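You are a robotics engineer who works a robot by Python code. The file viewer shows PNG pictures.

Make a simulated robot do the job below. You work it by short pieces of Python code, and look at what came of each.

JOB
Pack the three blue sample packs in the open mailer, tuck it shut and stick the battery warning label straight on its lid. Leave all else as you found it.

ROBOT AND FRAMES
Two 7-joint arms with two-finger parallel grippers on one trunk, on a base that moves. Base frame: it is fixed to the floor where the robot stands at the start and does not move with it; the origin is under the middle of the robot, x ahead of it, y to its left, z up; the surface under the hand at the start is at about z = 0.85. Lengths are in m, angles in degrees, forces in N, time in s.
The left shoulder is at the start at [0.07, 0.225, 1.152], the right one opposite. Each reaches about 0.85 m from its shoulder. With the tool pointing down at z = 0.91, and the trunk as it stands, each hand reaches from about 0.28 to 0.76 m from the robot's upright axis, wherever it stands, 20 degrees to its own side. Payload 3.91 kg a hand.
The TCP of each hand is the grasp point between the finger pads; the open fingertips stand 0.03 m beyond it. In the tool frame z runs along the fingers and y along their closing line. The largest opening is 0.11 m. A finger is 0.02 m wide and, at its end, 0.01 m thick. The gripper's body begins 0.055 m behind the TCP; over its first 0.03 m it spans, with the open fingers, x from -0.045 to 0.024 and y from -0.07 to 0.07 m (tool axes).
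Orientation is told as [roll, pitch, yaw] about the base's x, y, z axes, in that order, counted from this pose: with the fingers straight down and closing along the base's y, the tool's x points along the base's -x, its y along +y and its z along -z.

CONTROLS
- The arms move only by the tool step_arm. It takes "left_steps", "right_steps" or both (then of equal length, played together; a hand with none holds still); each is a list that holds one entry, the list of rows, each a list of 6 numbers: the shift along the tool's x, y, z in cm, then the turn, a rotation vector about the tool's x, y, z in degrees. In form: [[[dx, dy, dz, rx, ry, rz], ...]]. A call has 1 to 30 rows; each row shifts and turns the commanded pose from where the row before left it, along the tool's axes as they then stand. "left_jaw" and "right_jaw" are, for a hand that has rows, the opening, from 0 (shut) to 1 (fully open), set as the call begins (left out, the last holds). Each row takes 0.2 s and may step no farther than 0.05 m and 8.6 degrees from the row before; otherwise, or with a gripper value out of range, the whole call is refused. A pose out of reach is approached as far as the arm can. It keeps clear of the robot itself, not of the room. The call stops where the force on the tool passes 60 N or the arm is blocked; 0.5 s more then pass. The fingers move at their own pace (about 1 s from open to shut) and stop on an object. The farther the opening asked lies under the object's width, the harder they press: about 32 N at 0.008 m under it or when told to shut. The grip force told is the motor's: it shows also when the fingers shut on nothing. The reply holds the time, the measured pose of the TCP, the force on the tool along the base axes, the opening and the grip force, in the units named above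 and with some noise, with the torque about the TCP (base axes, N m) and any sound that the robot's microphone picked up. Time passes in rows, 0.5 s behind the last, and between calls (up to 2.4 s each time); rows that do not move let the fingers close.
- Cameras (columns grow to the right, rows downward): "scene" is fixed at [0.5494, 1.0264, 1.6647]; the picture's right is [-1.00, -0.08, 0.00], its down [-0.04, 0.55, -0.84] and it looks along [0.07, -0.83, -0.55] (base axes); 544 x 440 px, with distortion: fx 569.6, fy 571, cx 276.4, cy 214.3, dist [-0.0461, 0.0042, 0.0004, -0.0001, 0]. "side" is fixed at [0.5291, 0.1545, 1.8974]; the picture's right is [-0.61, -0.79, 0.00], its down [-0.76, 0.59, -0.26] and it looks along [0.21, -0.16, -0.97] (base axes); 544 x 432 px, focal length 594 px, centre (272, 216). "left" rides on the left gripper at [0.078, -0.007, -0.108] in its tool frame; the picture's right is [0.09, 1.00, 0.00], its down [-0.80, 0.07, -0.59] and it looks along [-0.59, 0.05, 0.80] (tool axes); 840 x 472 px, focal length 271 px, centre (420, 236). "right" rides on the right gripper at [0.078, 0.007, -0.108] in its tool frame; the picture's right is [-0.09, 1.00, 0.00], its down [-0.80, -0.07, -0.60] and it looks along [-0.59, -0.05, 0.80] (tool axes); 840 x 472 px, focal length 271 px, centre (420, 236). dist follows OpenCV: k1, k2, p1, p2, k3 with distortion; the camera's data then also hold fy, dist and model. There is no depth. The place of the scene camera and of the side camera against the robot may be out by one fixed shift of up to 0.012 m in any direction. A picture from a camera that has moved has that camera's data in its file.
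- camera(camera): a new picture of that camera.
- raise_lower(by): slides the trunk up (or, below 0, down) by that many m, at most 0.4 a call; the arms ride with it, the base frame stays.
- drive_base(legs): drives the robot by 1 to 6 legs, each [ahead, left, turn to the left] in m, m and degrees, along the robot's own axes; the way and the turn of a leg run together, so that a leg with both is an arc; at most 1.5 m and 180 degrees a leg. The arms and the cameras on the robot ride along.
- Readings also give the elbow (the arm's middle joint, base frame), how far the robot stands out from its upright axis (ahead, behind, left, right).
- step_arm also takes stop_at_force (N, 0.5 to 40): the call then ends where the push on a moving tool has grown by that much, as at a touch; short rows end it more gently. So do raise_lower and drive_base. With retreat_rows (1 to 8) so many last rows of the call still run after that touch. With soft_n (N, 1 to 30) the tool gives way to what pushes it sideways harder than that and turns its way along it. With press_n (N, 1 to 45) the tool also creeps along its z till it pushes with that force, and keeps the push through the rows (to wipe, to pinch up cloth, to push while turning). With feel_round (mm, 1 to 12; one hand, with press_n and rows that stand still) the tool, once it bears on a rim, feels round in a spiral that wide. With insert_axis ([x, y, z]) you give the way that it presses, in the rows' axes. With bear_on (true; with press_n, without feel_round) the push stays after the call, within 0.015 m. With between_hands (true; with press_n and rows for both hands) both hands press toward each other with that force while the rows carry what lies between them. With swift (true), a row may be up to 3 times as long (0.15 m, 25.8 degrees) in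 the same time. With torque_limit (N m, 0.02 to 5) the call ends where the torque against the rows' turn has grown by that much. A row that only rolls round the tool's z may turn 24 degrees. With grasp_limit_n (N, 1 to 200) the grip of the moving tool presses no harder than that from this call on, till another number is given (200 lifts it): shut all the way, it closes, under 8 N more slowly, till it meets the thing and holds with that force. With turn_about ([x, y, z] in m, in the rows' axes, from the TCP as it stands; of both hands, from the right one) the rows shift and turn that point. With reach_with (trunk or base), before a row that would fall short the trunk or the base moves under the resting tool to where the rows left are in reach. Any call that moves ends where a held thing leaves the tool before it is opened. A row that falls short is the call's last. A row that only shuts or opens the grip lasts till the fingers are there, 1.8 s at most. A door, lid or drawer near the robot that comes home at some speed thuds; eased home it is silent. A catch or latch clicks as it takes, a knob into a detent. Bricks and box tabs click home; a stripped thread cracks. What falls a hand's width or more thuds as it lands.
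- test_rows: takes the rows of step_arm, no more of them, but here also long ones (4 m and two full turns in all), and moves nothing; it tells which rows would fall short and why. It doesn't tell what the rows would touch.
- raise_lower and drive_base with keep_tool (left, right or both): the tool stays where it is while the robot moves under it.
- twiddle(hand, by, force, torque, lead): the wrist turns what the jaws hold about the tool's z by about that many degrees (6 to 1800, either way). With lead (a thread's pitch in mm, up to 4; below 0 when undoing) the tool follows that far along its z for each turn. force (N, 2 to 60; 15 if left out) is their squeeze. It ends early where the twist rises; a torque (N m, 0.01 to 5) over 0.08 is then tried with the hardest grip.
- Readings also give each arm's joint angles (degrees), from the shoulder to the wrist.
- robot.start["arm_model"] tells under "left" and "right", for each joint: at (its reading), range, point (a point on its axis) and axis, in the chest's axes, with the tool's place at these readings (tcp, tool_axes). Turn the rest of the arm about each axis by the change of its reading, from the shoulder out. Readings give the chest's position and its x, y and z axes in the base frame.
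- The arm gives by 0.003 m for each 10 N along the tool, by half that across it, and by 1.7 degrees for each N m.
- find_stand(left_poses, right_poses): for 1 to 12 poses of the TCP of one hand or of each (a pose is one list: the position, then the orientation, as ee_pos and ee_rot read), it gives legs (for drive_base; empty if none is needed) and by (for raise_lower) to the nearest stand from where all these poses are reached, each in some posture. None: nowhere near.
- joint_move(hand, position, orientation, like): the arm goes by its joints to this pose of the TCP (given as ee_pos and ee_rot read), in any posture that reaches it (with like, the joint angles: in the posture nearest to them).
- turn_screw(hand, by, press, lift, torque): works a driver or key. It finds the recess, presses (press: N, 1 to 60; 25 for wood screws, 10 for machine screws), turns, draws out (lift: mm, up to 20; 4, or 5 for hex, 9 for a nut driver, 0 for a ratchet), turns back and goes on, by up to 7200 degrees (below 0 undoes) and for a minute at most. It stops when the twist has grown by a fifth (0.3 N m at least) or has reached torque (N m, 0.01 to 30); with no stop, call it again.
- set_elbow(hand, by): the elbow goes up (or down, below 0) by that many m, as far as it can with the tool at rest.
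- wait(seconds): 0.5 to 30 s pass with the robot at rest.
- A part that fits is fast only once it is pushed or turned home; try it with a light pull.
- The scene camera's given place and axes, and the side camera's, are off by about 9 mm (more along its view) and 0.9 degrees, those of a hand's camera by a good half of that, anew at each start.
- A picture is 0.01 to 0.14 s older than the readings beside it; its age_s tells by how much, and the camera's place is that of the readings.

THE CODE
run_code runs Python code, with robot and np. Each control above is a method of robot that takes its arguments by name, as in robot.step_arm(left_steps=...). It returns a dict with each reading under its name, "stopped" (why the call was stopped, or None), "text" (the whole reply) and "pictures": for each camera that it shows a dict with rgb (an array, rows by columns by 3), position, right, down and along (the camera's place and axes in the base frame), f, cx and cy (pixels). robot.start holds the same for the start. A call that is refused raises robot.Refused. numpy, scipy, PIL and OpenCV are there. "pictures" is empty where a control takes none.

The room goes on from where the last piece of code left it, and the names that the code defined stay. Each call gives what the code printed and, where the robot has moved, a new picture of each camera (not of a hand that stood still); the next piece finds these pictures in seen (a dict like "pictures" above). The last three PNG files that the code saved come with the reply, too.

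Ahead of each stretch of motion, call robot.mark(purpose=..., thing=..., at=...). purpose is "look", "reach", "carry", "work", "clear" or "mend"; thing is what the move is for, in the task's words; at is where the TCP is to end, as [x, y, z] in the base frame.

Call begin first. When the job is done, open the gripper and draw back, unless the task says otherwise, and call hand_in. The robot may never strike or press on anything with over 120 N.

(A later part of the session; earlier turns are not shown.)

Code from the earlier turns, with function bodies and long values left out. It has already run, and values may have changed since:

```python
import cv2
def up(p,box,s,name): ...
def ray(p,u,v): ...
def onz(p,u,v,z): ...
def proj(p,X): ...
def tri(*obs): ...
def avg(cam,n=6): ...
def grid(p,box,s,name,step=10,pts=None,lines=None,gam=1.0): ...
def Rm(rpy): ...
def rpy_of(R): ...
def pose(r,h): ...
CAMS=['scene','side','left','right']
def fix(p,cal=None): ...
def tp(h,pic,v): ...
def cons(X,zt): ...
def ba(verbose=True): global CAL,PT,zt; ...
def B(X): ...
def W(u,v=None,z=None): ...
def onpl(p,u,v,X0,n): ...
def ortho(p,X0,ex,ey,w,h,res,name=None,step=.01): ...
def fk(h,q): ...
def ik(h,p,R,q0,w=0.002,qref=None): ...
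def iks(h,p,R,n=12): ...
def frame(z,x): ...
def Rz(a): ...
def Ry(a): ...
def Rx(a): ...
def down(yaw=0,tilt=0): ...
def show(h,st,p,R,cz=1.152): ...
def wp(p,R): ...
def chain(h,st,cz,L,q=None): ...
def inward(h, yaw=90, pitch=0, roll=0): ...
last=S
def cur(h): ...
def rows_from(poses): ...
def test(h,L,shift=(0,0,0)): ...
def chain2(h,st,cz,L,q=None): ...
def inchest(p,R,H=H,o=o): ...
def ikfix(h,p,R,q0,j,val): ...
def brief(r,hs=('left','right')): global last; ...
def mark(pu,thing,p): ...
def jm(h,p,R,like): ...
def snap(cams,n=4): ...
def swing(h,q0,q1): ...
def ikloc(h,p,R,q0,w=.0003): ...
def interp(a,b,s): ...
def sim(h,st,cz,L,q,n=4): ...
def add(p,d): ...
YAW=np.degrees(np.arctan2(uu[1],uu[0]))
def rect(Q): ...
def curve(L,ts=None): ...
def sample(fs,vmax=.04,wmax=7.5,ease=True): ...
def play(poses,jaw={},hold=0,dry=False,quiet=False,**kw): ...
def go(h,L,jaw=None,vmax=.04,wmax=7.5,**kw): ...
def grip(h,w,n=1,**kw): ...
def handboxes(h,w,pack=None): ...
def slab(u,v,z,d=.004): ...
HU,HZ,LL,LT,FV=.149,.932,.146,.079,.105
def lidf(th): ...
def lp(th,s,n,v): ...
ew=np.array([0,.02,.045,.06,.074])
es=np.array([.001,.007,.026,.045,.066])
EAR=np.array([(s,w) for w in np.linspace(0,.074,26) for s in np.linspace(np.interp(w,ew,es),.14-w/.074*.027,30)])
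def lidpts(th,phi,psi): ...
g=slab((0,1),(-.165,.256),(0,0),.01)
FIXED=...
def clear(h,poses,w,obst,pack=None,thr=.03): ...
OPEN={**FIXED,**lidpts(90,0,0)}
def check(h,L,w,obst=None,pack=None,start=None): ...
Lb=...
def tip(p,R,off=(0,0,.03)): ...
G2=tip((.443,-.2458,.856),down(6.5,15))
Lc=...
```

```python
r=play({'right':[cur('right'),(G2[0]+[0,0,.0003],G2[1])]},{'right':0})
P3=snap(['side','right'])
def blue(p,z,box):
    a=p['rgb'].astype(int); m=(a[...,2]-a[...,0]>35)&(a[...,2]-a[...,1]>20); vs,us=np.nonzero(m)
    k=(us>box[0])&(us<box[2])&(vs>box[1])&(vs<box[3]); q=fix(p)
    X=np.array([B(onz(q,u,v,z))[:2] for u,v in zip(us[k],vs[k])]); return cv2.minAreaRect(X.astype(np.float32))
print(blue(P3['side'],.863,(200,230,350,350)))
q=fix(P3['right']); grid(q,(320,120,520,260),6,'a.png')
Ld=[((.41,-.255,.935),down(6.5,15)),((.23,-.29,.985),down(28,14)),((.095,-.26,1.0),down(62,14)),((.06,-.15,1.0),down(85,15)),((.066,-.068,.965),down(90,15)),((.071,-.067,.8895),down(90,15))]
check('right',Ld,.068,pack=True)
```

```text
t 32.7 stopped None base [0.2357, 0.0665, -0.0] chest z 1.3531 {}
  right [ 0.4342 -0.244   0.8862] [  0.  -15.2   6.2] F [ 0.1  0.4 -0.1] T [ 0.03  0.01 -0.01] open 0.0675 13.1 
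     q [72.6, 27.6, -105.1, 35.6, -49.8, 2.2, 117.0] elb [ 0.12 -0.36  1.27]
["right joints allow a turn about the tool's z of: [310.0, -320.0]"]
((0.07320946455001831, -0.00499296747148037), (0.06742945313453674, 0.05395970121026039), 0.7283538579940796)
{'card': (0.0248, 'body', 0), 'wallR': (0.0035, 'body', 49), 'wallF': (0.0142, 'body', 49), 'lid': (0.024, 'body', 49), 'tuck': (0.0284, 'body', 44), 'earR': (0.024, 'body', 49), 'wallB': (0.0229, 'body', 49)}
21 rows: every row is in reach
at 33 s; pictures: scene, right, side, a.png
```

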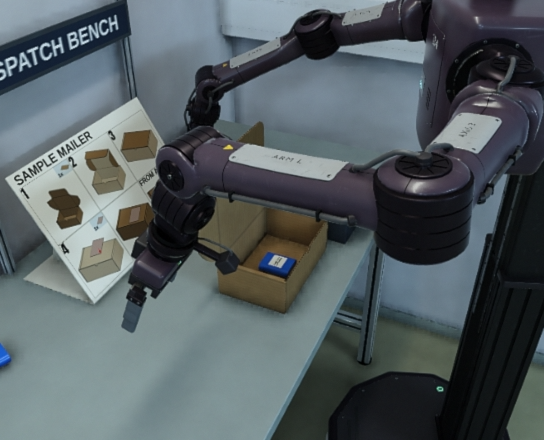

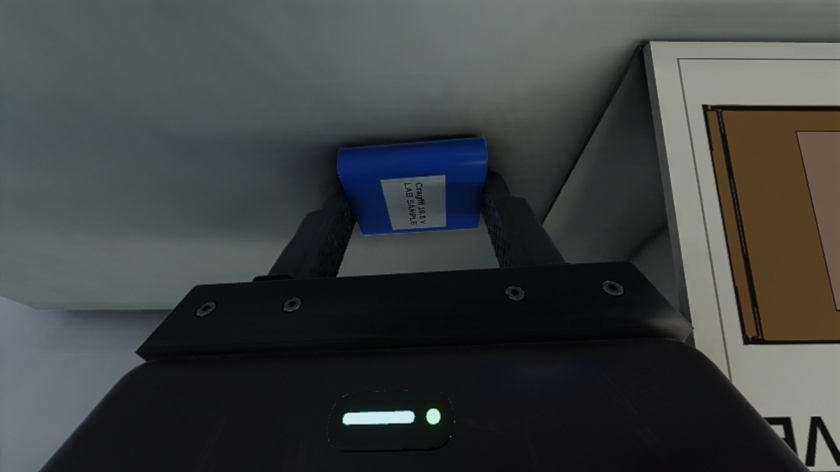

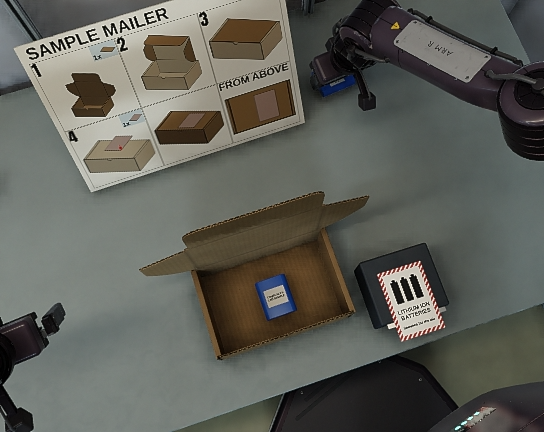

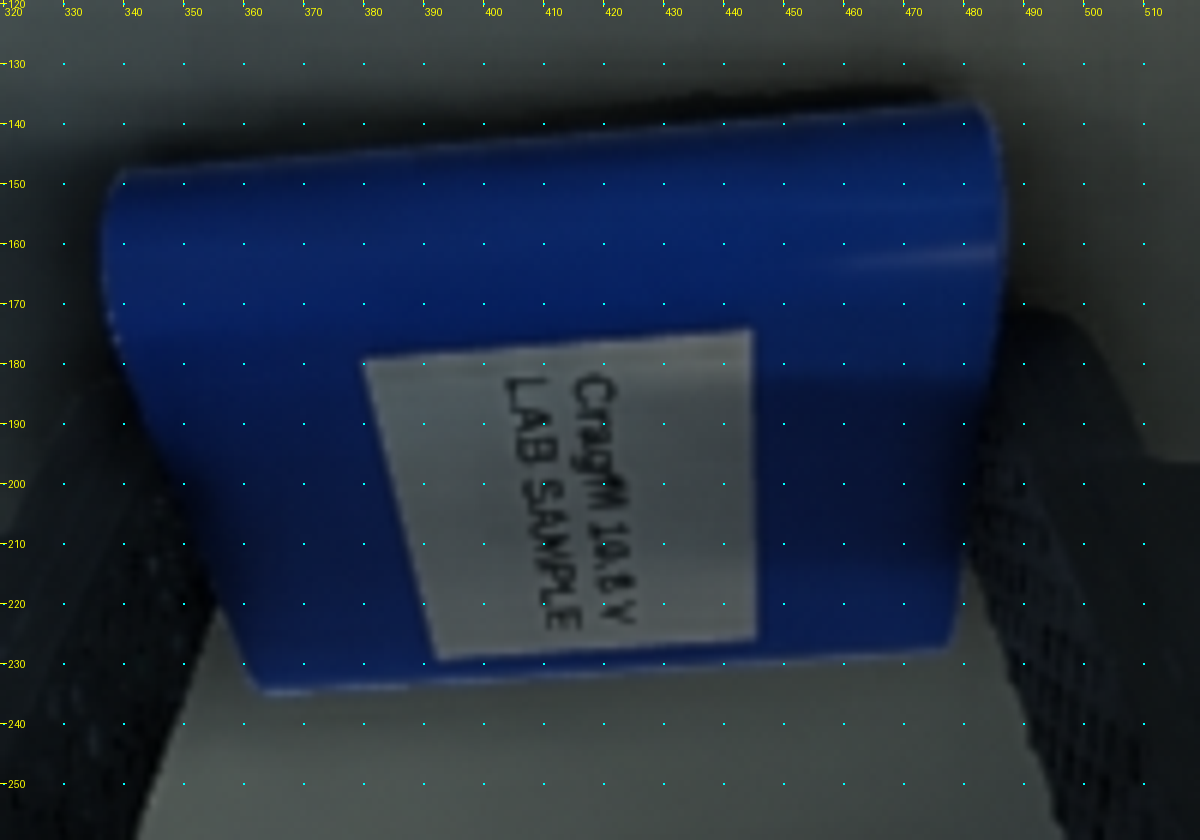

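```python
Ld=[((.41,-.255,.935),down(6.5,15)),((.23,-.29,.985),down(28,14)),((.095,-.26,1.0),down(62,14)),((.06,-.15,1.0),down(85,15)),((.067,-.072,.965),down(90,15)),((.072,-.070,.8905),down(90,15.2))]
mark('carry','second blue sample pack',Ld[-1][0])
r=go('right',Ld,hold=1)
```

```text
t 37.7 stopped None base [0.2357, 0.0665, -0.0] chest z 1.3519 {}
  right [ 0.0744 -0.0703  0.8919] [  0.4 -15.2  89.9] F [-0.7 -0.  -1.8] T [ 0.02  0.02 -0.01] open 0.0677 19.2 
     q [73.8, 36.3, -112.3, 106.9, -46.2, -19.8, 81.9] elb [ 0.12 -0.4   1.27]
["right joints allow a turn about the tool's z of: [100.0, -270.0]"]
at 38 s; pictures: scene, right, side
```

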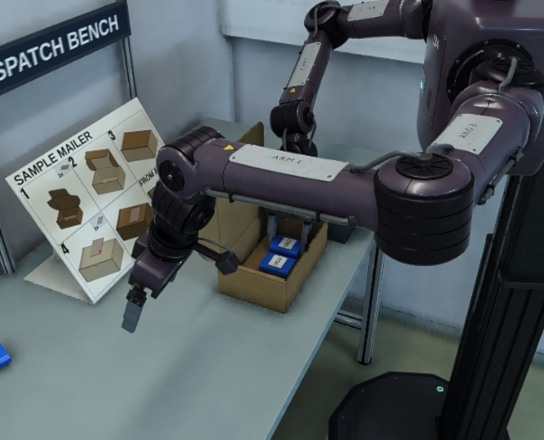

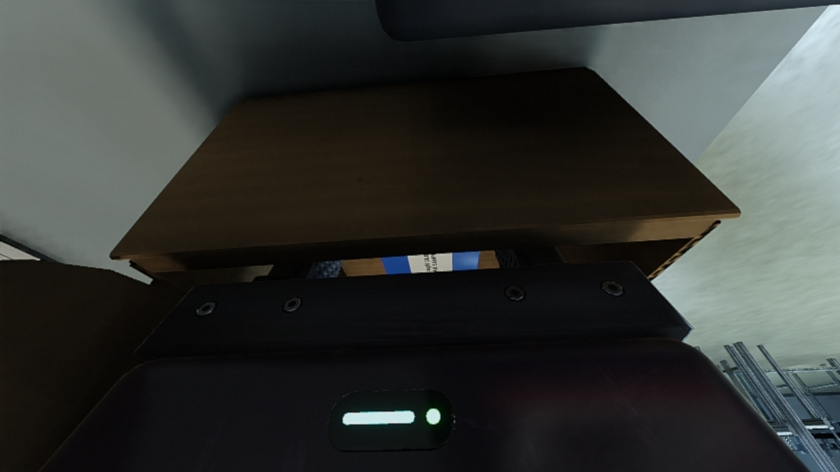

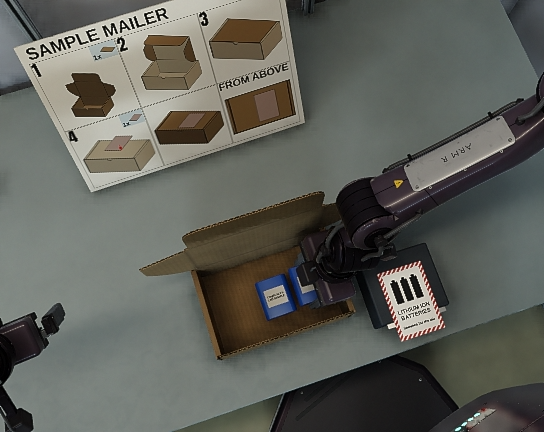

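```python
def stand():
    x,y,hd=last['robot x, y, heading']; b=B([x,y,0]); return np.array([b[0],b[1],hd-YAW])
def leg_to(u,v,hd):
    s=stand(); th=hd-s[2]; d=Rz(s[2]+th/2).T@np.array([u-s[0],v-s[1],0])/np.sinc(th/360)
    return [float(d[0]),float(d[1]),float(th)]
Le=[((.07,-.078,.965),down(90,18)),((.06,-.17,1.03),down(90,40)),((.13,-.32,1.10),down(95,75))]
check('right',Le,.086)
mark('clear','second blue sample pack',Le[-1][0])
p,R=cur('right'); play({'right':[(p,R),(p+[-.001,0,-.001],R)]},{'right':.086})
r=go('right',Le)
if not r['stopped'] and np.linalg.norm(cur('right')[0]-Le[-1][0])<.01:
    mark('reach','third blue sample pack',(.433,.465,.886))
    print(leg_to(-.275,.2,-8)); brief(robot.drive_base(legs=[leg_to(-.275,.2,-8)])); print(stand())
```

```text
{'wallF': (0.0112, 'fin+', 6), 'wallB': (0.0148, 'fin-', 0), 'wallR': (0.0044, 'body', 0), 'lid': (0.0162, 'fin-', 0), 'earR': (0.0194, 'fin-', 0), 'tuck': (0.0247, 'body', 9)}
12 rows: every row is in reach
t 38.3 stopped None base [0.2357, 0.0665, -0.0] chest z 1.352 {}
  right [ 0.0735 -0.0708  0.8914] [  0.4 -15.1  89.9] F [ 0.7 -0.3 -0.9] T [ 0.    0.   -0.01] open 0.0856 0.1 
     q [73.7, 36.1, -112.3, 106.9, -46.3, -19.9, 82.0] elb [ 0.12 -0.4   1.27]
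["right joints allow a turn about the tool's z of: [100.0, -270.0]"]
t 41.8 stopped None base [0.2357, 0.0665, -0.0] chest z 1.3509 {}
  right [ 0.1296 -0.3206  1.0999] [ -0.4 -75.1  95.5] F [-0.6  0.6 -0.1] T [0.   0.02 0.  ] open 0.0856 0.0 
     q [80.0, 104.8, -111.5, 110.7, -22.2, 61.1, 38.2] elb [-0.12 -0.62  1.35]
["right joints allow a turn about the tool's z of: [150.0, -220.0]"]
[0.06717573462599573, 0.334537188899226, -27.582863875329387]
t 44.6 stopped None base [0.3752, 0.3648, -26.8] chest z 1.351 {}
  left [0.3249 0.4493 1.0717] [ -0.1 -22.  -22.4] F [0.5 0.5 0.4] T [ 0.01 -0.05  0.01] open 0.1096 0.0 
     q [90.4, 65.4, -96.6, 95.8, -62.4, -6.1, 104.0] elb [0.   0.65 1.35]
  right [ 0.031  -0.1652  1.0992] [ -0.4 -75.   68.5] F [ 0.2  0.3 -0.2] T [ 0.05 -0.   -0.02] open 0.0856 0.1 
     q [80.0, 104.8, -111.5, 110.6, -22.2, 61.1, 38.2] elb [-0.33 -0.32  1.35]
[-0.2763  0.1915 -7.2171]
at 45 s; pictures: scene, right, left, side
```

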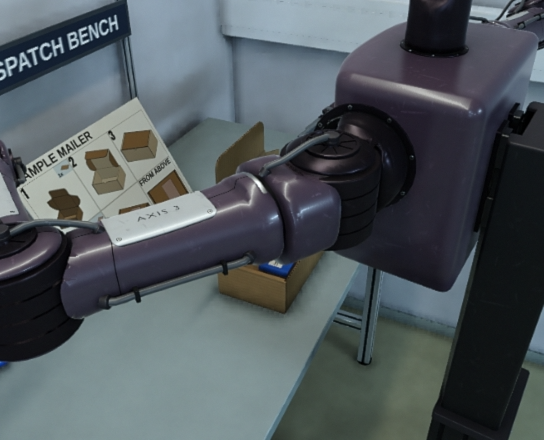

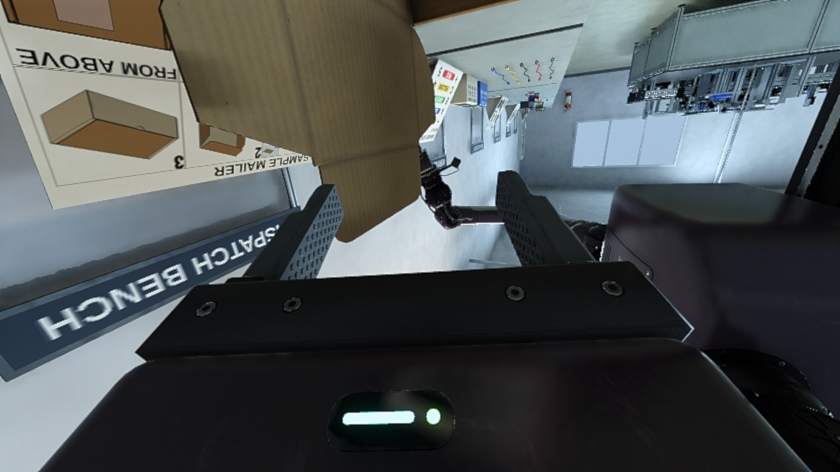

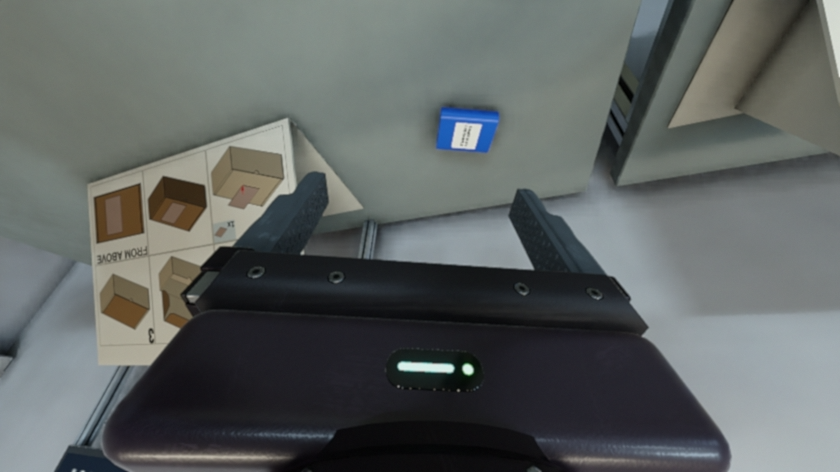

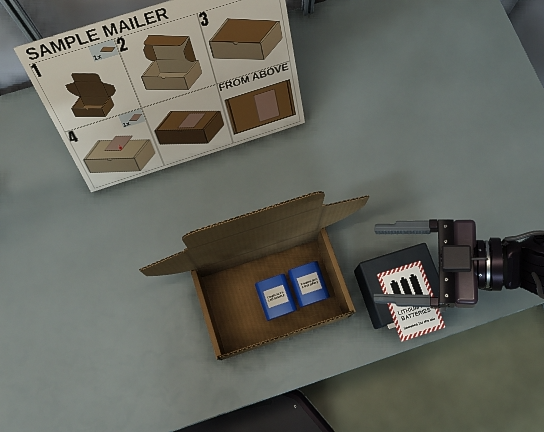

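```python
P4=snap(['left','right','side'])
grid(P4['left'],(425,95,510,165),12,'a.png',step=5)
grid(fix(P4['side']),(360,205,500,320),8,'b.png',gam=.7,pts=[tp('right',P4,[sx*.01,sy*y,.03]) for sx in (1,-1) for sy in (1,-1) for y in (.0428,.0528)])
def white(p,z,box):
    a=p['rgb'].astype(float); m=((a[...,2]-a[...,0]>35)&(a[...,2]-a[...,1]>20)).astype(np.uint8); k=np.zeros_like(m); k[box[1]:box[3],box[0]:box[2]]=1; m*=k
    hull=cv2.convexHull(cv2.findNonZero(m)); k[:]=0; cv2.fillConvexPoly(k,hull,1); r=a[...,0]*k; vs,us=np.nonzero(r>.6*r.max()); q=fix(p)
    X=np.array([B(onz(q,u,v,z))[:2] for u,v in zip(us,vs)]); return cv2.minAreaRect(X.astype(np.float32))
print(white(P4['left'],.867,(425,95,510,165)),blue(P4['left'],.862,(425,95,510,165)))
print(white(P4['side'],.871,(250,265,288,325)),white(P4['side'],.871,(292,255,335,310)))
```

```text
((0.4420904517173767, 0.4627714455127716), (0.031140949577093124, 0.03754686936736107), 68.69575500488281) ((0.4391988217830658, 0.46410679817199707), (0.07238142192363739, 0.062009770423173904), 68.63259887695312)
((0.07228098809719086, -0.0057028960436582565), (0.03008243255317211, 0.03613987937569618), 0.001193123054690659) ((0.0755000188946724, -0.06776320934295654), (0.029185160994529724, 0.03596846014261246), 0.013635322451591492)
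at 45 s; pictures: a.png, b.png
```

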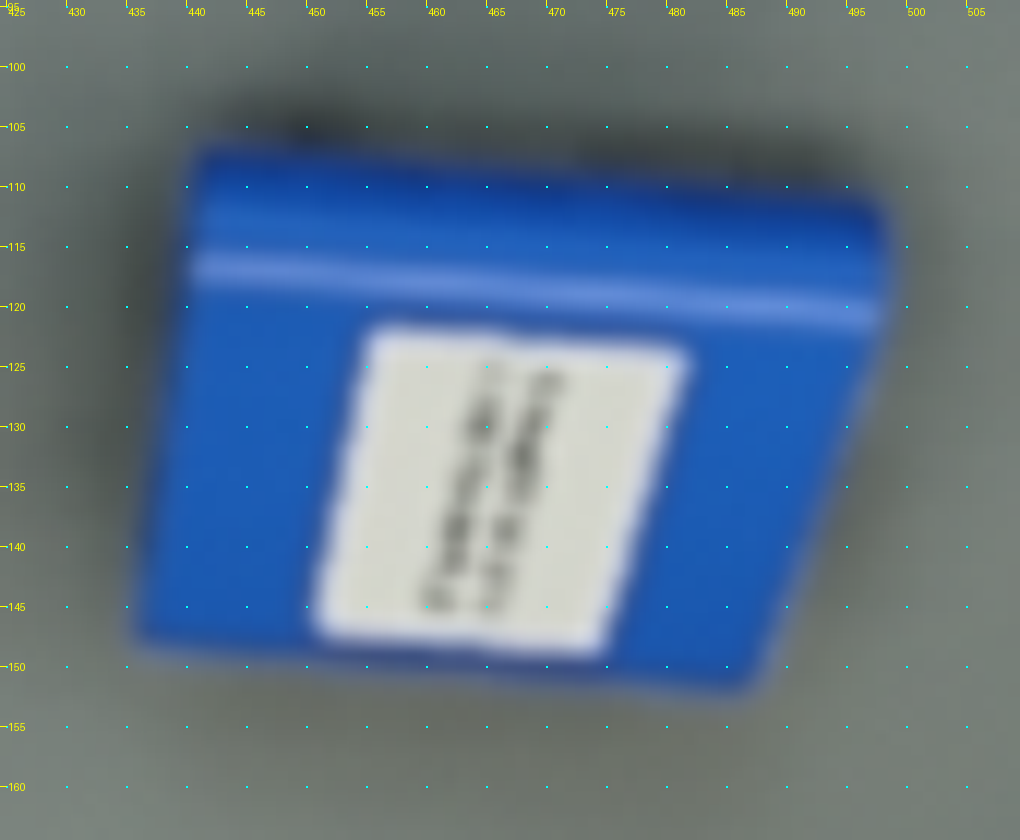

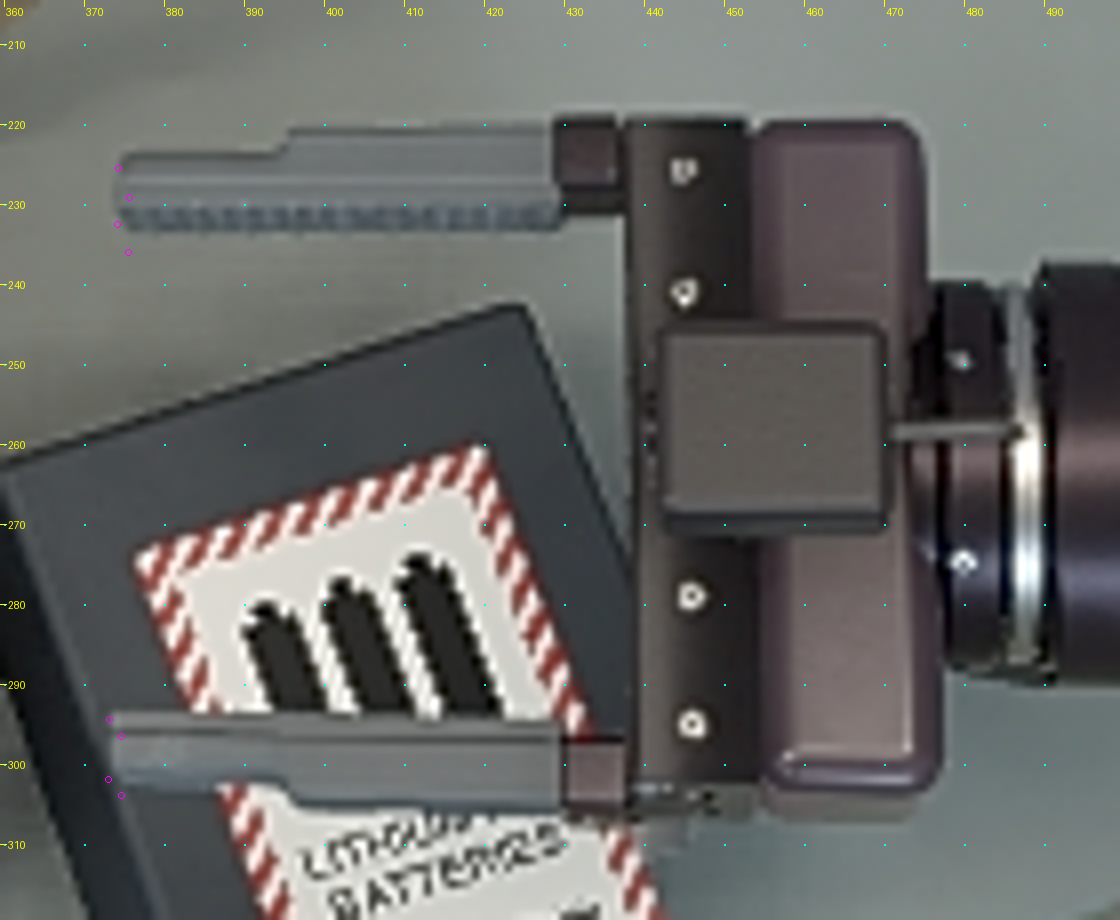

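```python
G3=tip((.4425,.4627,.857),down(-21.4,15))
Lf=[((.415,.467,.945),down(-21.4,15)),G3]
check('left',Lf,.09)
mark('reach','third blue sample pack',G3[0])
r=go('left',Lf,jaw=.09)
if not r['stopped'] and np.linalg.norm(cur('left')[0]-G3[0])<.005:
    r=grip('left',0,grasp_limit_n=20)
print(G3[0])
```

```text
{}
8 rows: every row is in reach
t 47.3 stopped None base [0.3752, 0.3648, -26.8] chest z 1.3514 {}
  left [0.4373 0.4658 0.8852] [  0.  -14.9 -21.4] F [-0.6 -0.3  0.5] T [-0.02 -0.03  0.03] open 0.0901 0.1 
     q [71.9, 22.4, -110.5, 21.2, -47.4, 19.4, 87.3] elb [0.1  0.47 1.26]
["left joints allow a turn about the tool's z of: [290.0, -90.0]"]
t 48.8 stopped None base [0.3752, 0.3649, -26.8] chest z 1.3498 {}
  left [0.437  0.4655 0.8857] [  0.  -15.1 -21.4] F [-0.1 -0.   0.1] T [-0.08  0.    0.  ] open 0.0676 18.2 
     q [71.9, 23.2, -109.7, 22.3, -47.4, 18.6, 87.1] elb [0.1  0.47 1.26]
["left joints allow a turn about the tool's z of: [290.0, -90.0]"]
[0.4353 0.4655 0.886 ]
at 49 s; pictures: scene, left, side
```

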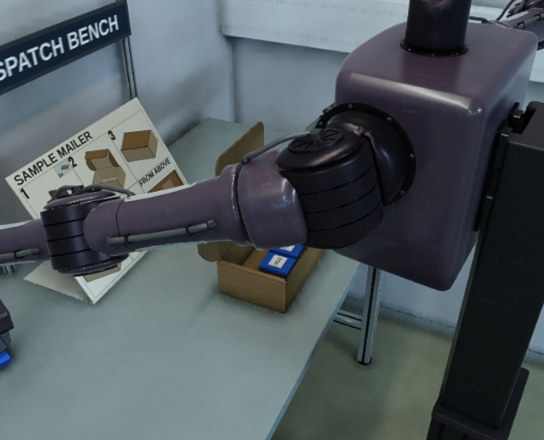

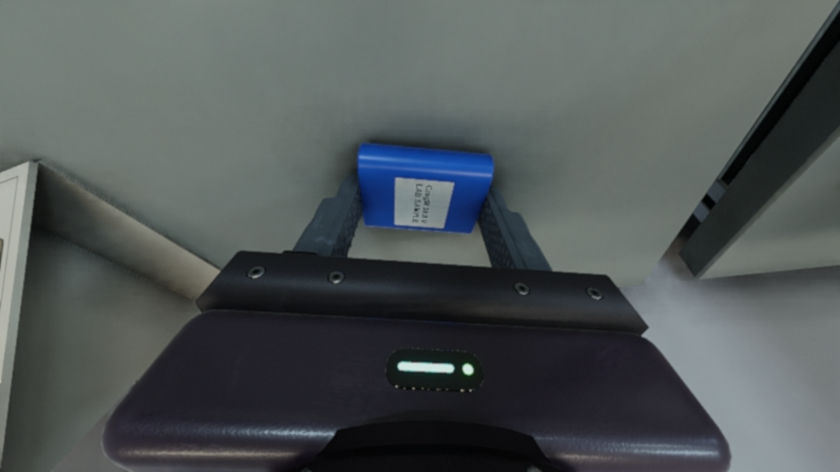

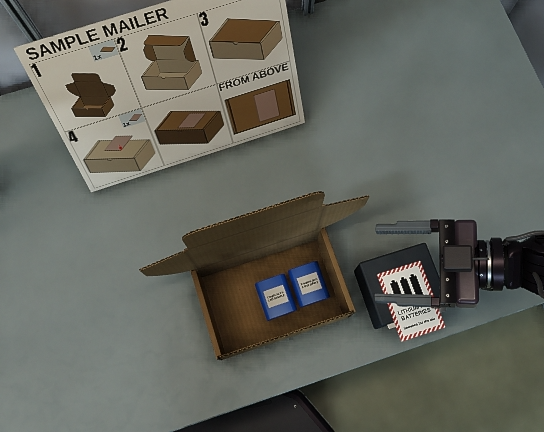

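```python
P5=snap(['left'])
print(white(P5['left'],.867,(340,130,510,245)),cur('left')[0])
Lg=[((.41,.465,.945),down(-26,15)),((.235,.43,1.0),down(-60,15))]
check('left',Lg,.068,pack=True)
mark('carry','third blue sample pack',(.073,.064,.89))
r=go('left',Lg)
if not r['stopped']:
    brief(robot.drive_base(legs=[leg_to(-.37,0,0)])); print(stand())
```

```text
((0.43709811568260193, 0.46247437596321106), (0.06370812654495239, 0.04603470116853714), 64.31539916992188) [0.437  0.4655 0.8857]
{}
9 rows: every row is in reach
t 51.7 stopped None base [0.3752, 0.3649, -26.8] chest z 1.3507 {}
  left [0.2348 0.4299 0.9984] [  0.2 -14.7 -59.9] F [ 0.2 -0.6 -1. ] T [ 0.05 -0.01 -0.02] open 0.0676 18.7 
     q [83.8, 68.7, -100.6, 103.2, -60.4, -1.3, 70.5] elb [-0.02  0.66  1.33]
["left joints allow a turn about the tool's z of: [250.0, -100.0]"]
t 54.0 stopped None base [0.2236, 0.213, -19.7] chest z 1.3507 {}
  left [0.1076 0.2956 0.9991] [ -0.1 -14.7 -52.8] F [-0.8 -0.2 -1.6] T [0.01 0.03 0.01] open 0.0676 18.7 
     q [83.8, 68.7, -100.5, 103.0, -60.5, -1.0, 70.4] elb [-0.17  0.49  1.33]
  right [-0.0198 -0.321   1.0987] [ -0.4 -75.2  75.5] F [-0.5 -0.4  0.2] T [-0.02 -0.01  0.01] open 0.0856 0.1 
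     q [80.0, 104.8, -111.5, 110.6, -22.3, 61.1, 38.2] elb [-0.36 -0.52  1.36]
[-0.3683 -0.0024 -0.1171]
at 54 s; pictures: scene, right, left, side
```

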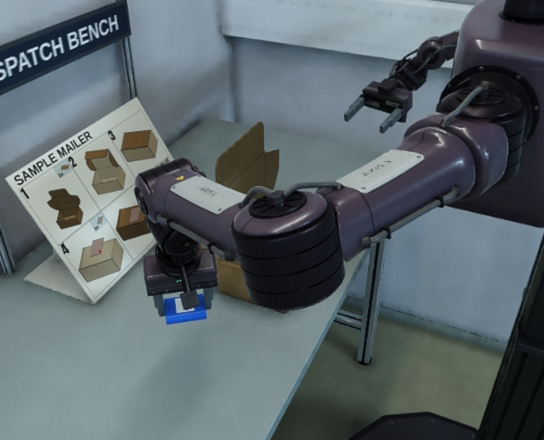

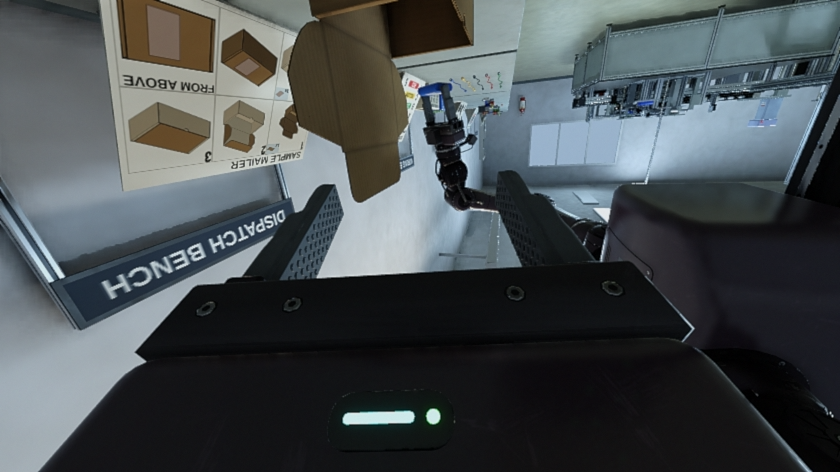

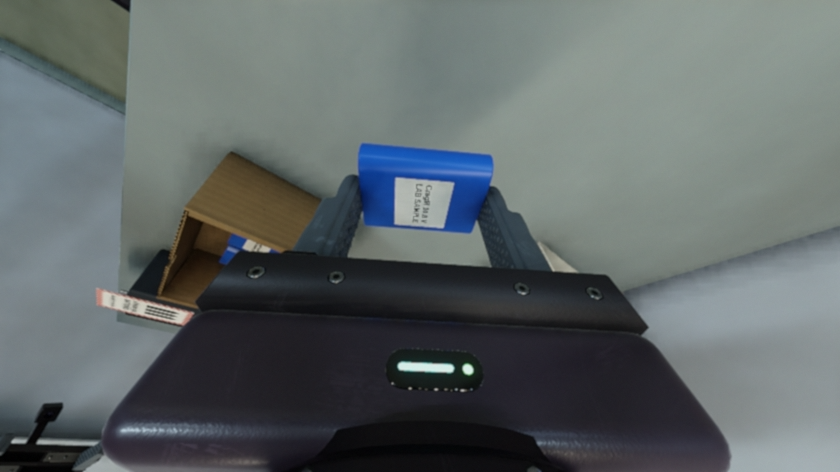

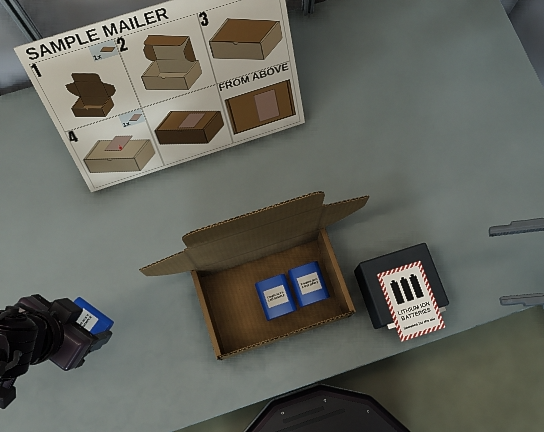

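```python
P6=snap(CAMS)
Lh=[((.062,.19,1.003),down(-80,15)),((.066,.07,.97),down(-90,15)),((.073,.0635,.89),down(-90,15))]
check('left',Lh,.068,pack=True)
r=go('left',Lh,hold=1)
```

```text
{'wallL': (0.0067, 'body', 49), 'wallF': (0.0163, 'body', 49), 'lid': (0.022, 'body', 49), 'tuck': (0.0281, 'body', 39), 'earL': (0.022, 'body', 49), 'wallB': (0.0211, 'body', 49)}
12 rows: every row is in reach
t 56.8 stopped None base [0.2236, 0.2131, -19.7] chest z 1.3511 {}
  left [0.074  0.0638 0.8888] [  0.1 -15.  -90. ] F [ 0.2  0.2 -1.3] T [-0.02 -0.01 -0.01] open 0.0676 18.4 
     q [72.8, 32.2, -106.2, 91.9, -51.8, -7.5, 56.1] elb [-0.04  0.37  1.27]
["left joints allow a turn about the tool's z of: [250.0, -130.0]"]
at 57 s; pictures: scene, left, side
```

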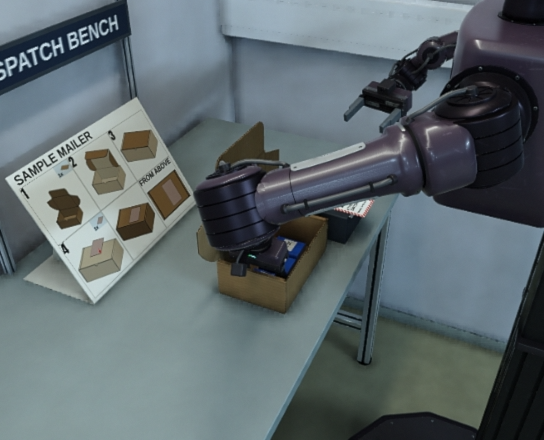

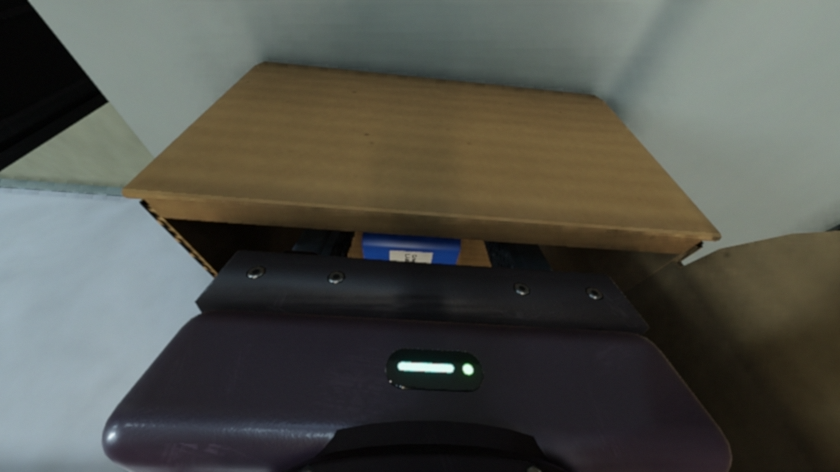

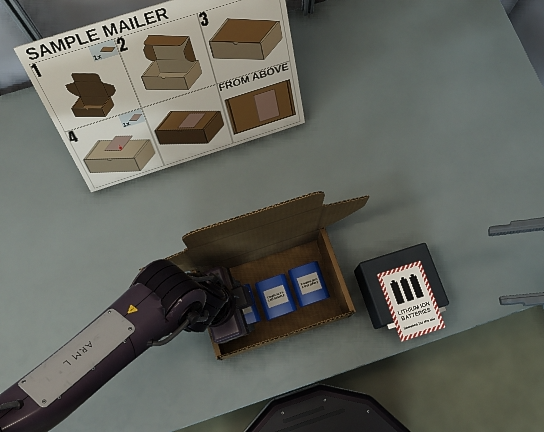

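```python
P7=snap(['left']); q=fix(P7['left'])
print([B(onz(q,*a)) for a in [(263,63,.851),(596,95,.851),(123,193,.933),(720,237,.933)]])
def go2(LL_,LR_,jaw={},vmax=.04,wmax=7.5,**kw):
    return play(sample({'left':curve([cur('left')]+LL_),'right':curve([cur('right')]+LR_)},vmax,wmax),jaw,**kw)
Li=[((.07,.072,.965),down(-90,18)),((.062,.17,1.03),down(-90,38)),((.11,.27,1.07),inward('left',90,30,190))]
Lj=[((.10,-.25,1.135),inward('right',87,4,180)),((.149,-.15,1.140),inward('right',90,0,180))]
check('left',Li,.086); check('right',Lj,.086)
mark('clear','third blue sample pack',Li[-1][0])
grip('left',.086)
mark('reach','tuck flap of the mailer',(.149,-.1,1.14))
r=go2(Li,Lj,{'right':.03})
```

```text
[array([-0.    ,  0.1158,  0.851 ]), array([0.1466, 0.1165, 0.851 ]), array([-0.0009,  0.1168,  0.933 ]), array([0.1474, 0.1167, 0.933 ])]
{'wallF': (0.0108, 'fin-', 7), 'wallB': (0.0155, 'fin+', 0), 'wallL': (0.006, 'body', 0), 'lid': (0.0171, 'fin+', 0), 'earL': (0.0212, 'body', 0), 'tuck': (0.0247, 'body', 11)}
11 rows: every row is in reach
{}
9 rows: every row is in reach
t 57.6 stopped None base [0.2236, 0.2131, -19.7] chest z 1.3511 {}
  left [0.074  0.0643 0.8887] [  0. -15. -90.] F [-0.6 -0.5 -0.5] T [-0.    0.01  0.03] open 0.0855 0.1 
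     q [72.8, 32.2, -106.2, 91.9, -51.9, -7.5, 56.1] elb [-0.04  0.37  1.27]
["left joints allow a turn about the tool's z of: [250.0, -130.0]"]
t 60.9 stopped None base [0.2236, 0.2131, -19.7] chest z 1.3501 {}
  left [0.1099 0.2696 1.0696] [  16.6  -58.4 -109.3] F [-0.4 -0.5  0.9] T [ 0.05 -0.02  0.03] open 0.0855 0.0 
     q [78.1, 72.2, -96.8, 87.8, -48.3, 53.6, 17.1] elb [-0.19  0.5   1.32]
  right [ 0.1501 -0.1499  1.1405] [ -0.7 -89.8  90.5] F [0.1 0.1 0.4] T [0. 0. 0.] open 0.0313 0.0 
     q [72.8, 61.1, -102.6, 88.0, 13.0, 63.2, 73.1] elb [-0.15 -0.48  1.3 ]
["left joints allow a turn about the tool's z of: [210.0, -170.0]", "right joints allow a turn about the tool's z of: [150.0, -280.0]"]
at 61 s; pictures: scene, right, left, side
```

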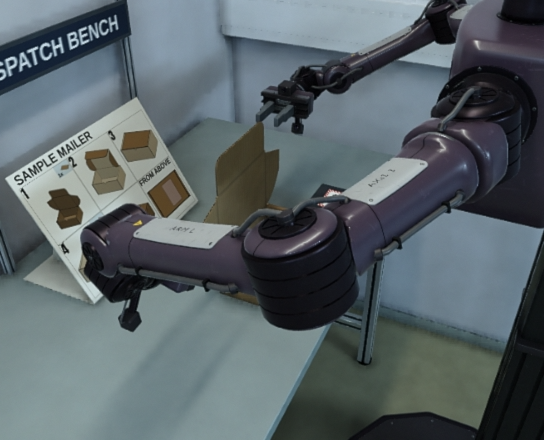

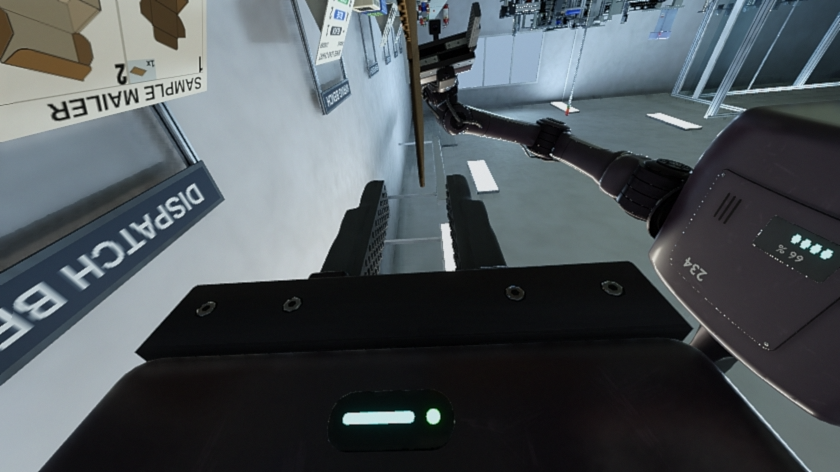

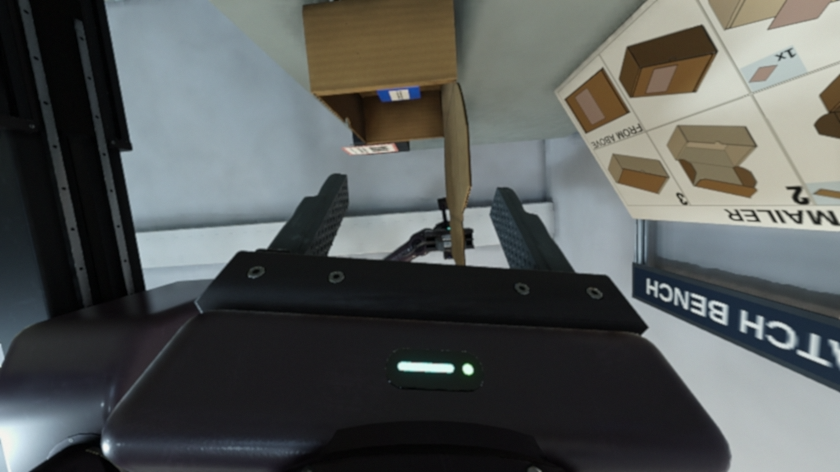

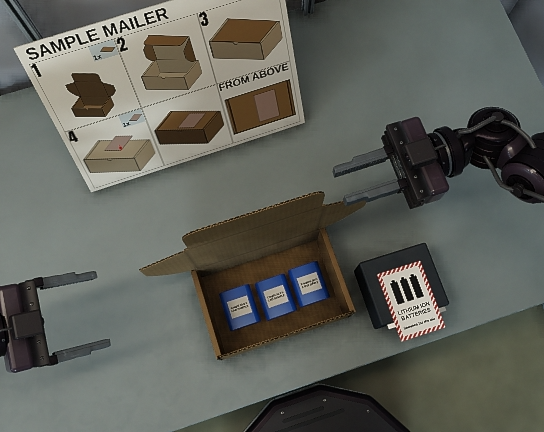

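```python
P8=snap(CAMS)
def wire(th,phiL,phiR,psi,off=(0,0,0),yaw=0):
    Ls=[]
    for z in(.85,.9335): Ls.append([(0,-.117,z),(0,.117,z),(.149,.117,z),(.149,-.117,z),(0,-.117,z)])
    Ls.append([lp(th,s,0,v) for s,v in[(0,-FV),(0,FV),(LL,FV),(LL,-FV),(0,-FV)]])
    p=np.radians(psi); Ls.append([lp(th,LL+l*np.cos(p),l*np.sin(p),v) for l,v in[(0,.102),(LT-.018,.102),(LT-.005,.097),(LT,.084),(LT,-.084),(LT-.005,-.097),(LT-.018,-.102),(0,-.102)]])
    for sg,f in((1,phiL),(-1,phiR)):
        f=np.radians(f); Ls.append([lp(th,s,w*np.sin(f),sg*(FV+w*np.cos(f))) for s,w in list(zip(es,ew))+[(.113,.074),(.14,0)]])
    return [W(np.array(L)@Rz(yaw).T+off) for L in Ls]
wl=wire(90,0,0,0)
grid(fix(P8['right']),(340,0,520,200),6,'a.png',lines=wl,gam=.6)
grid(fix(P4['right']),(140,0,500,260),4,'b.png',lines=wl,step=20,gam=.7)
grid(fix(P8['left']),(290,0,520,270),5,'c.png',lines=wl,step=20,gam=.7)
```

```text
at 61 s; pictures: a.png, b.png, c.png
```

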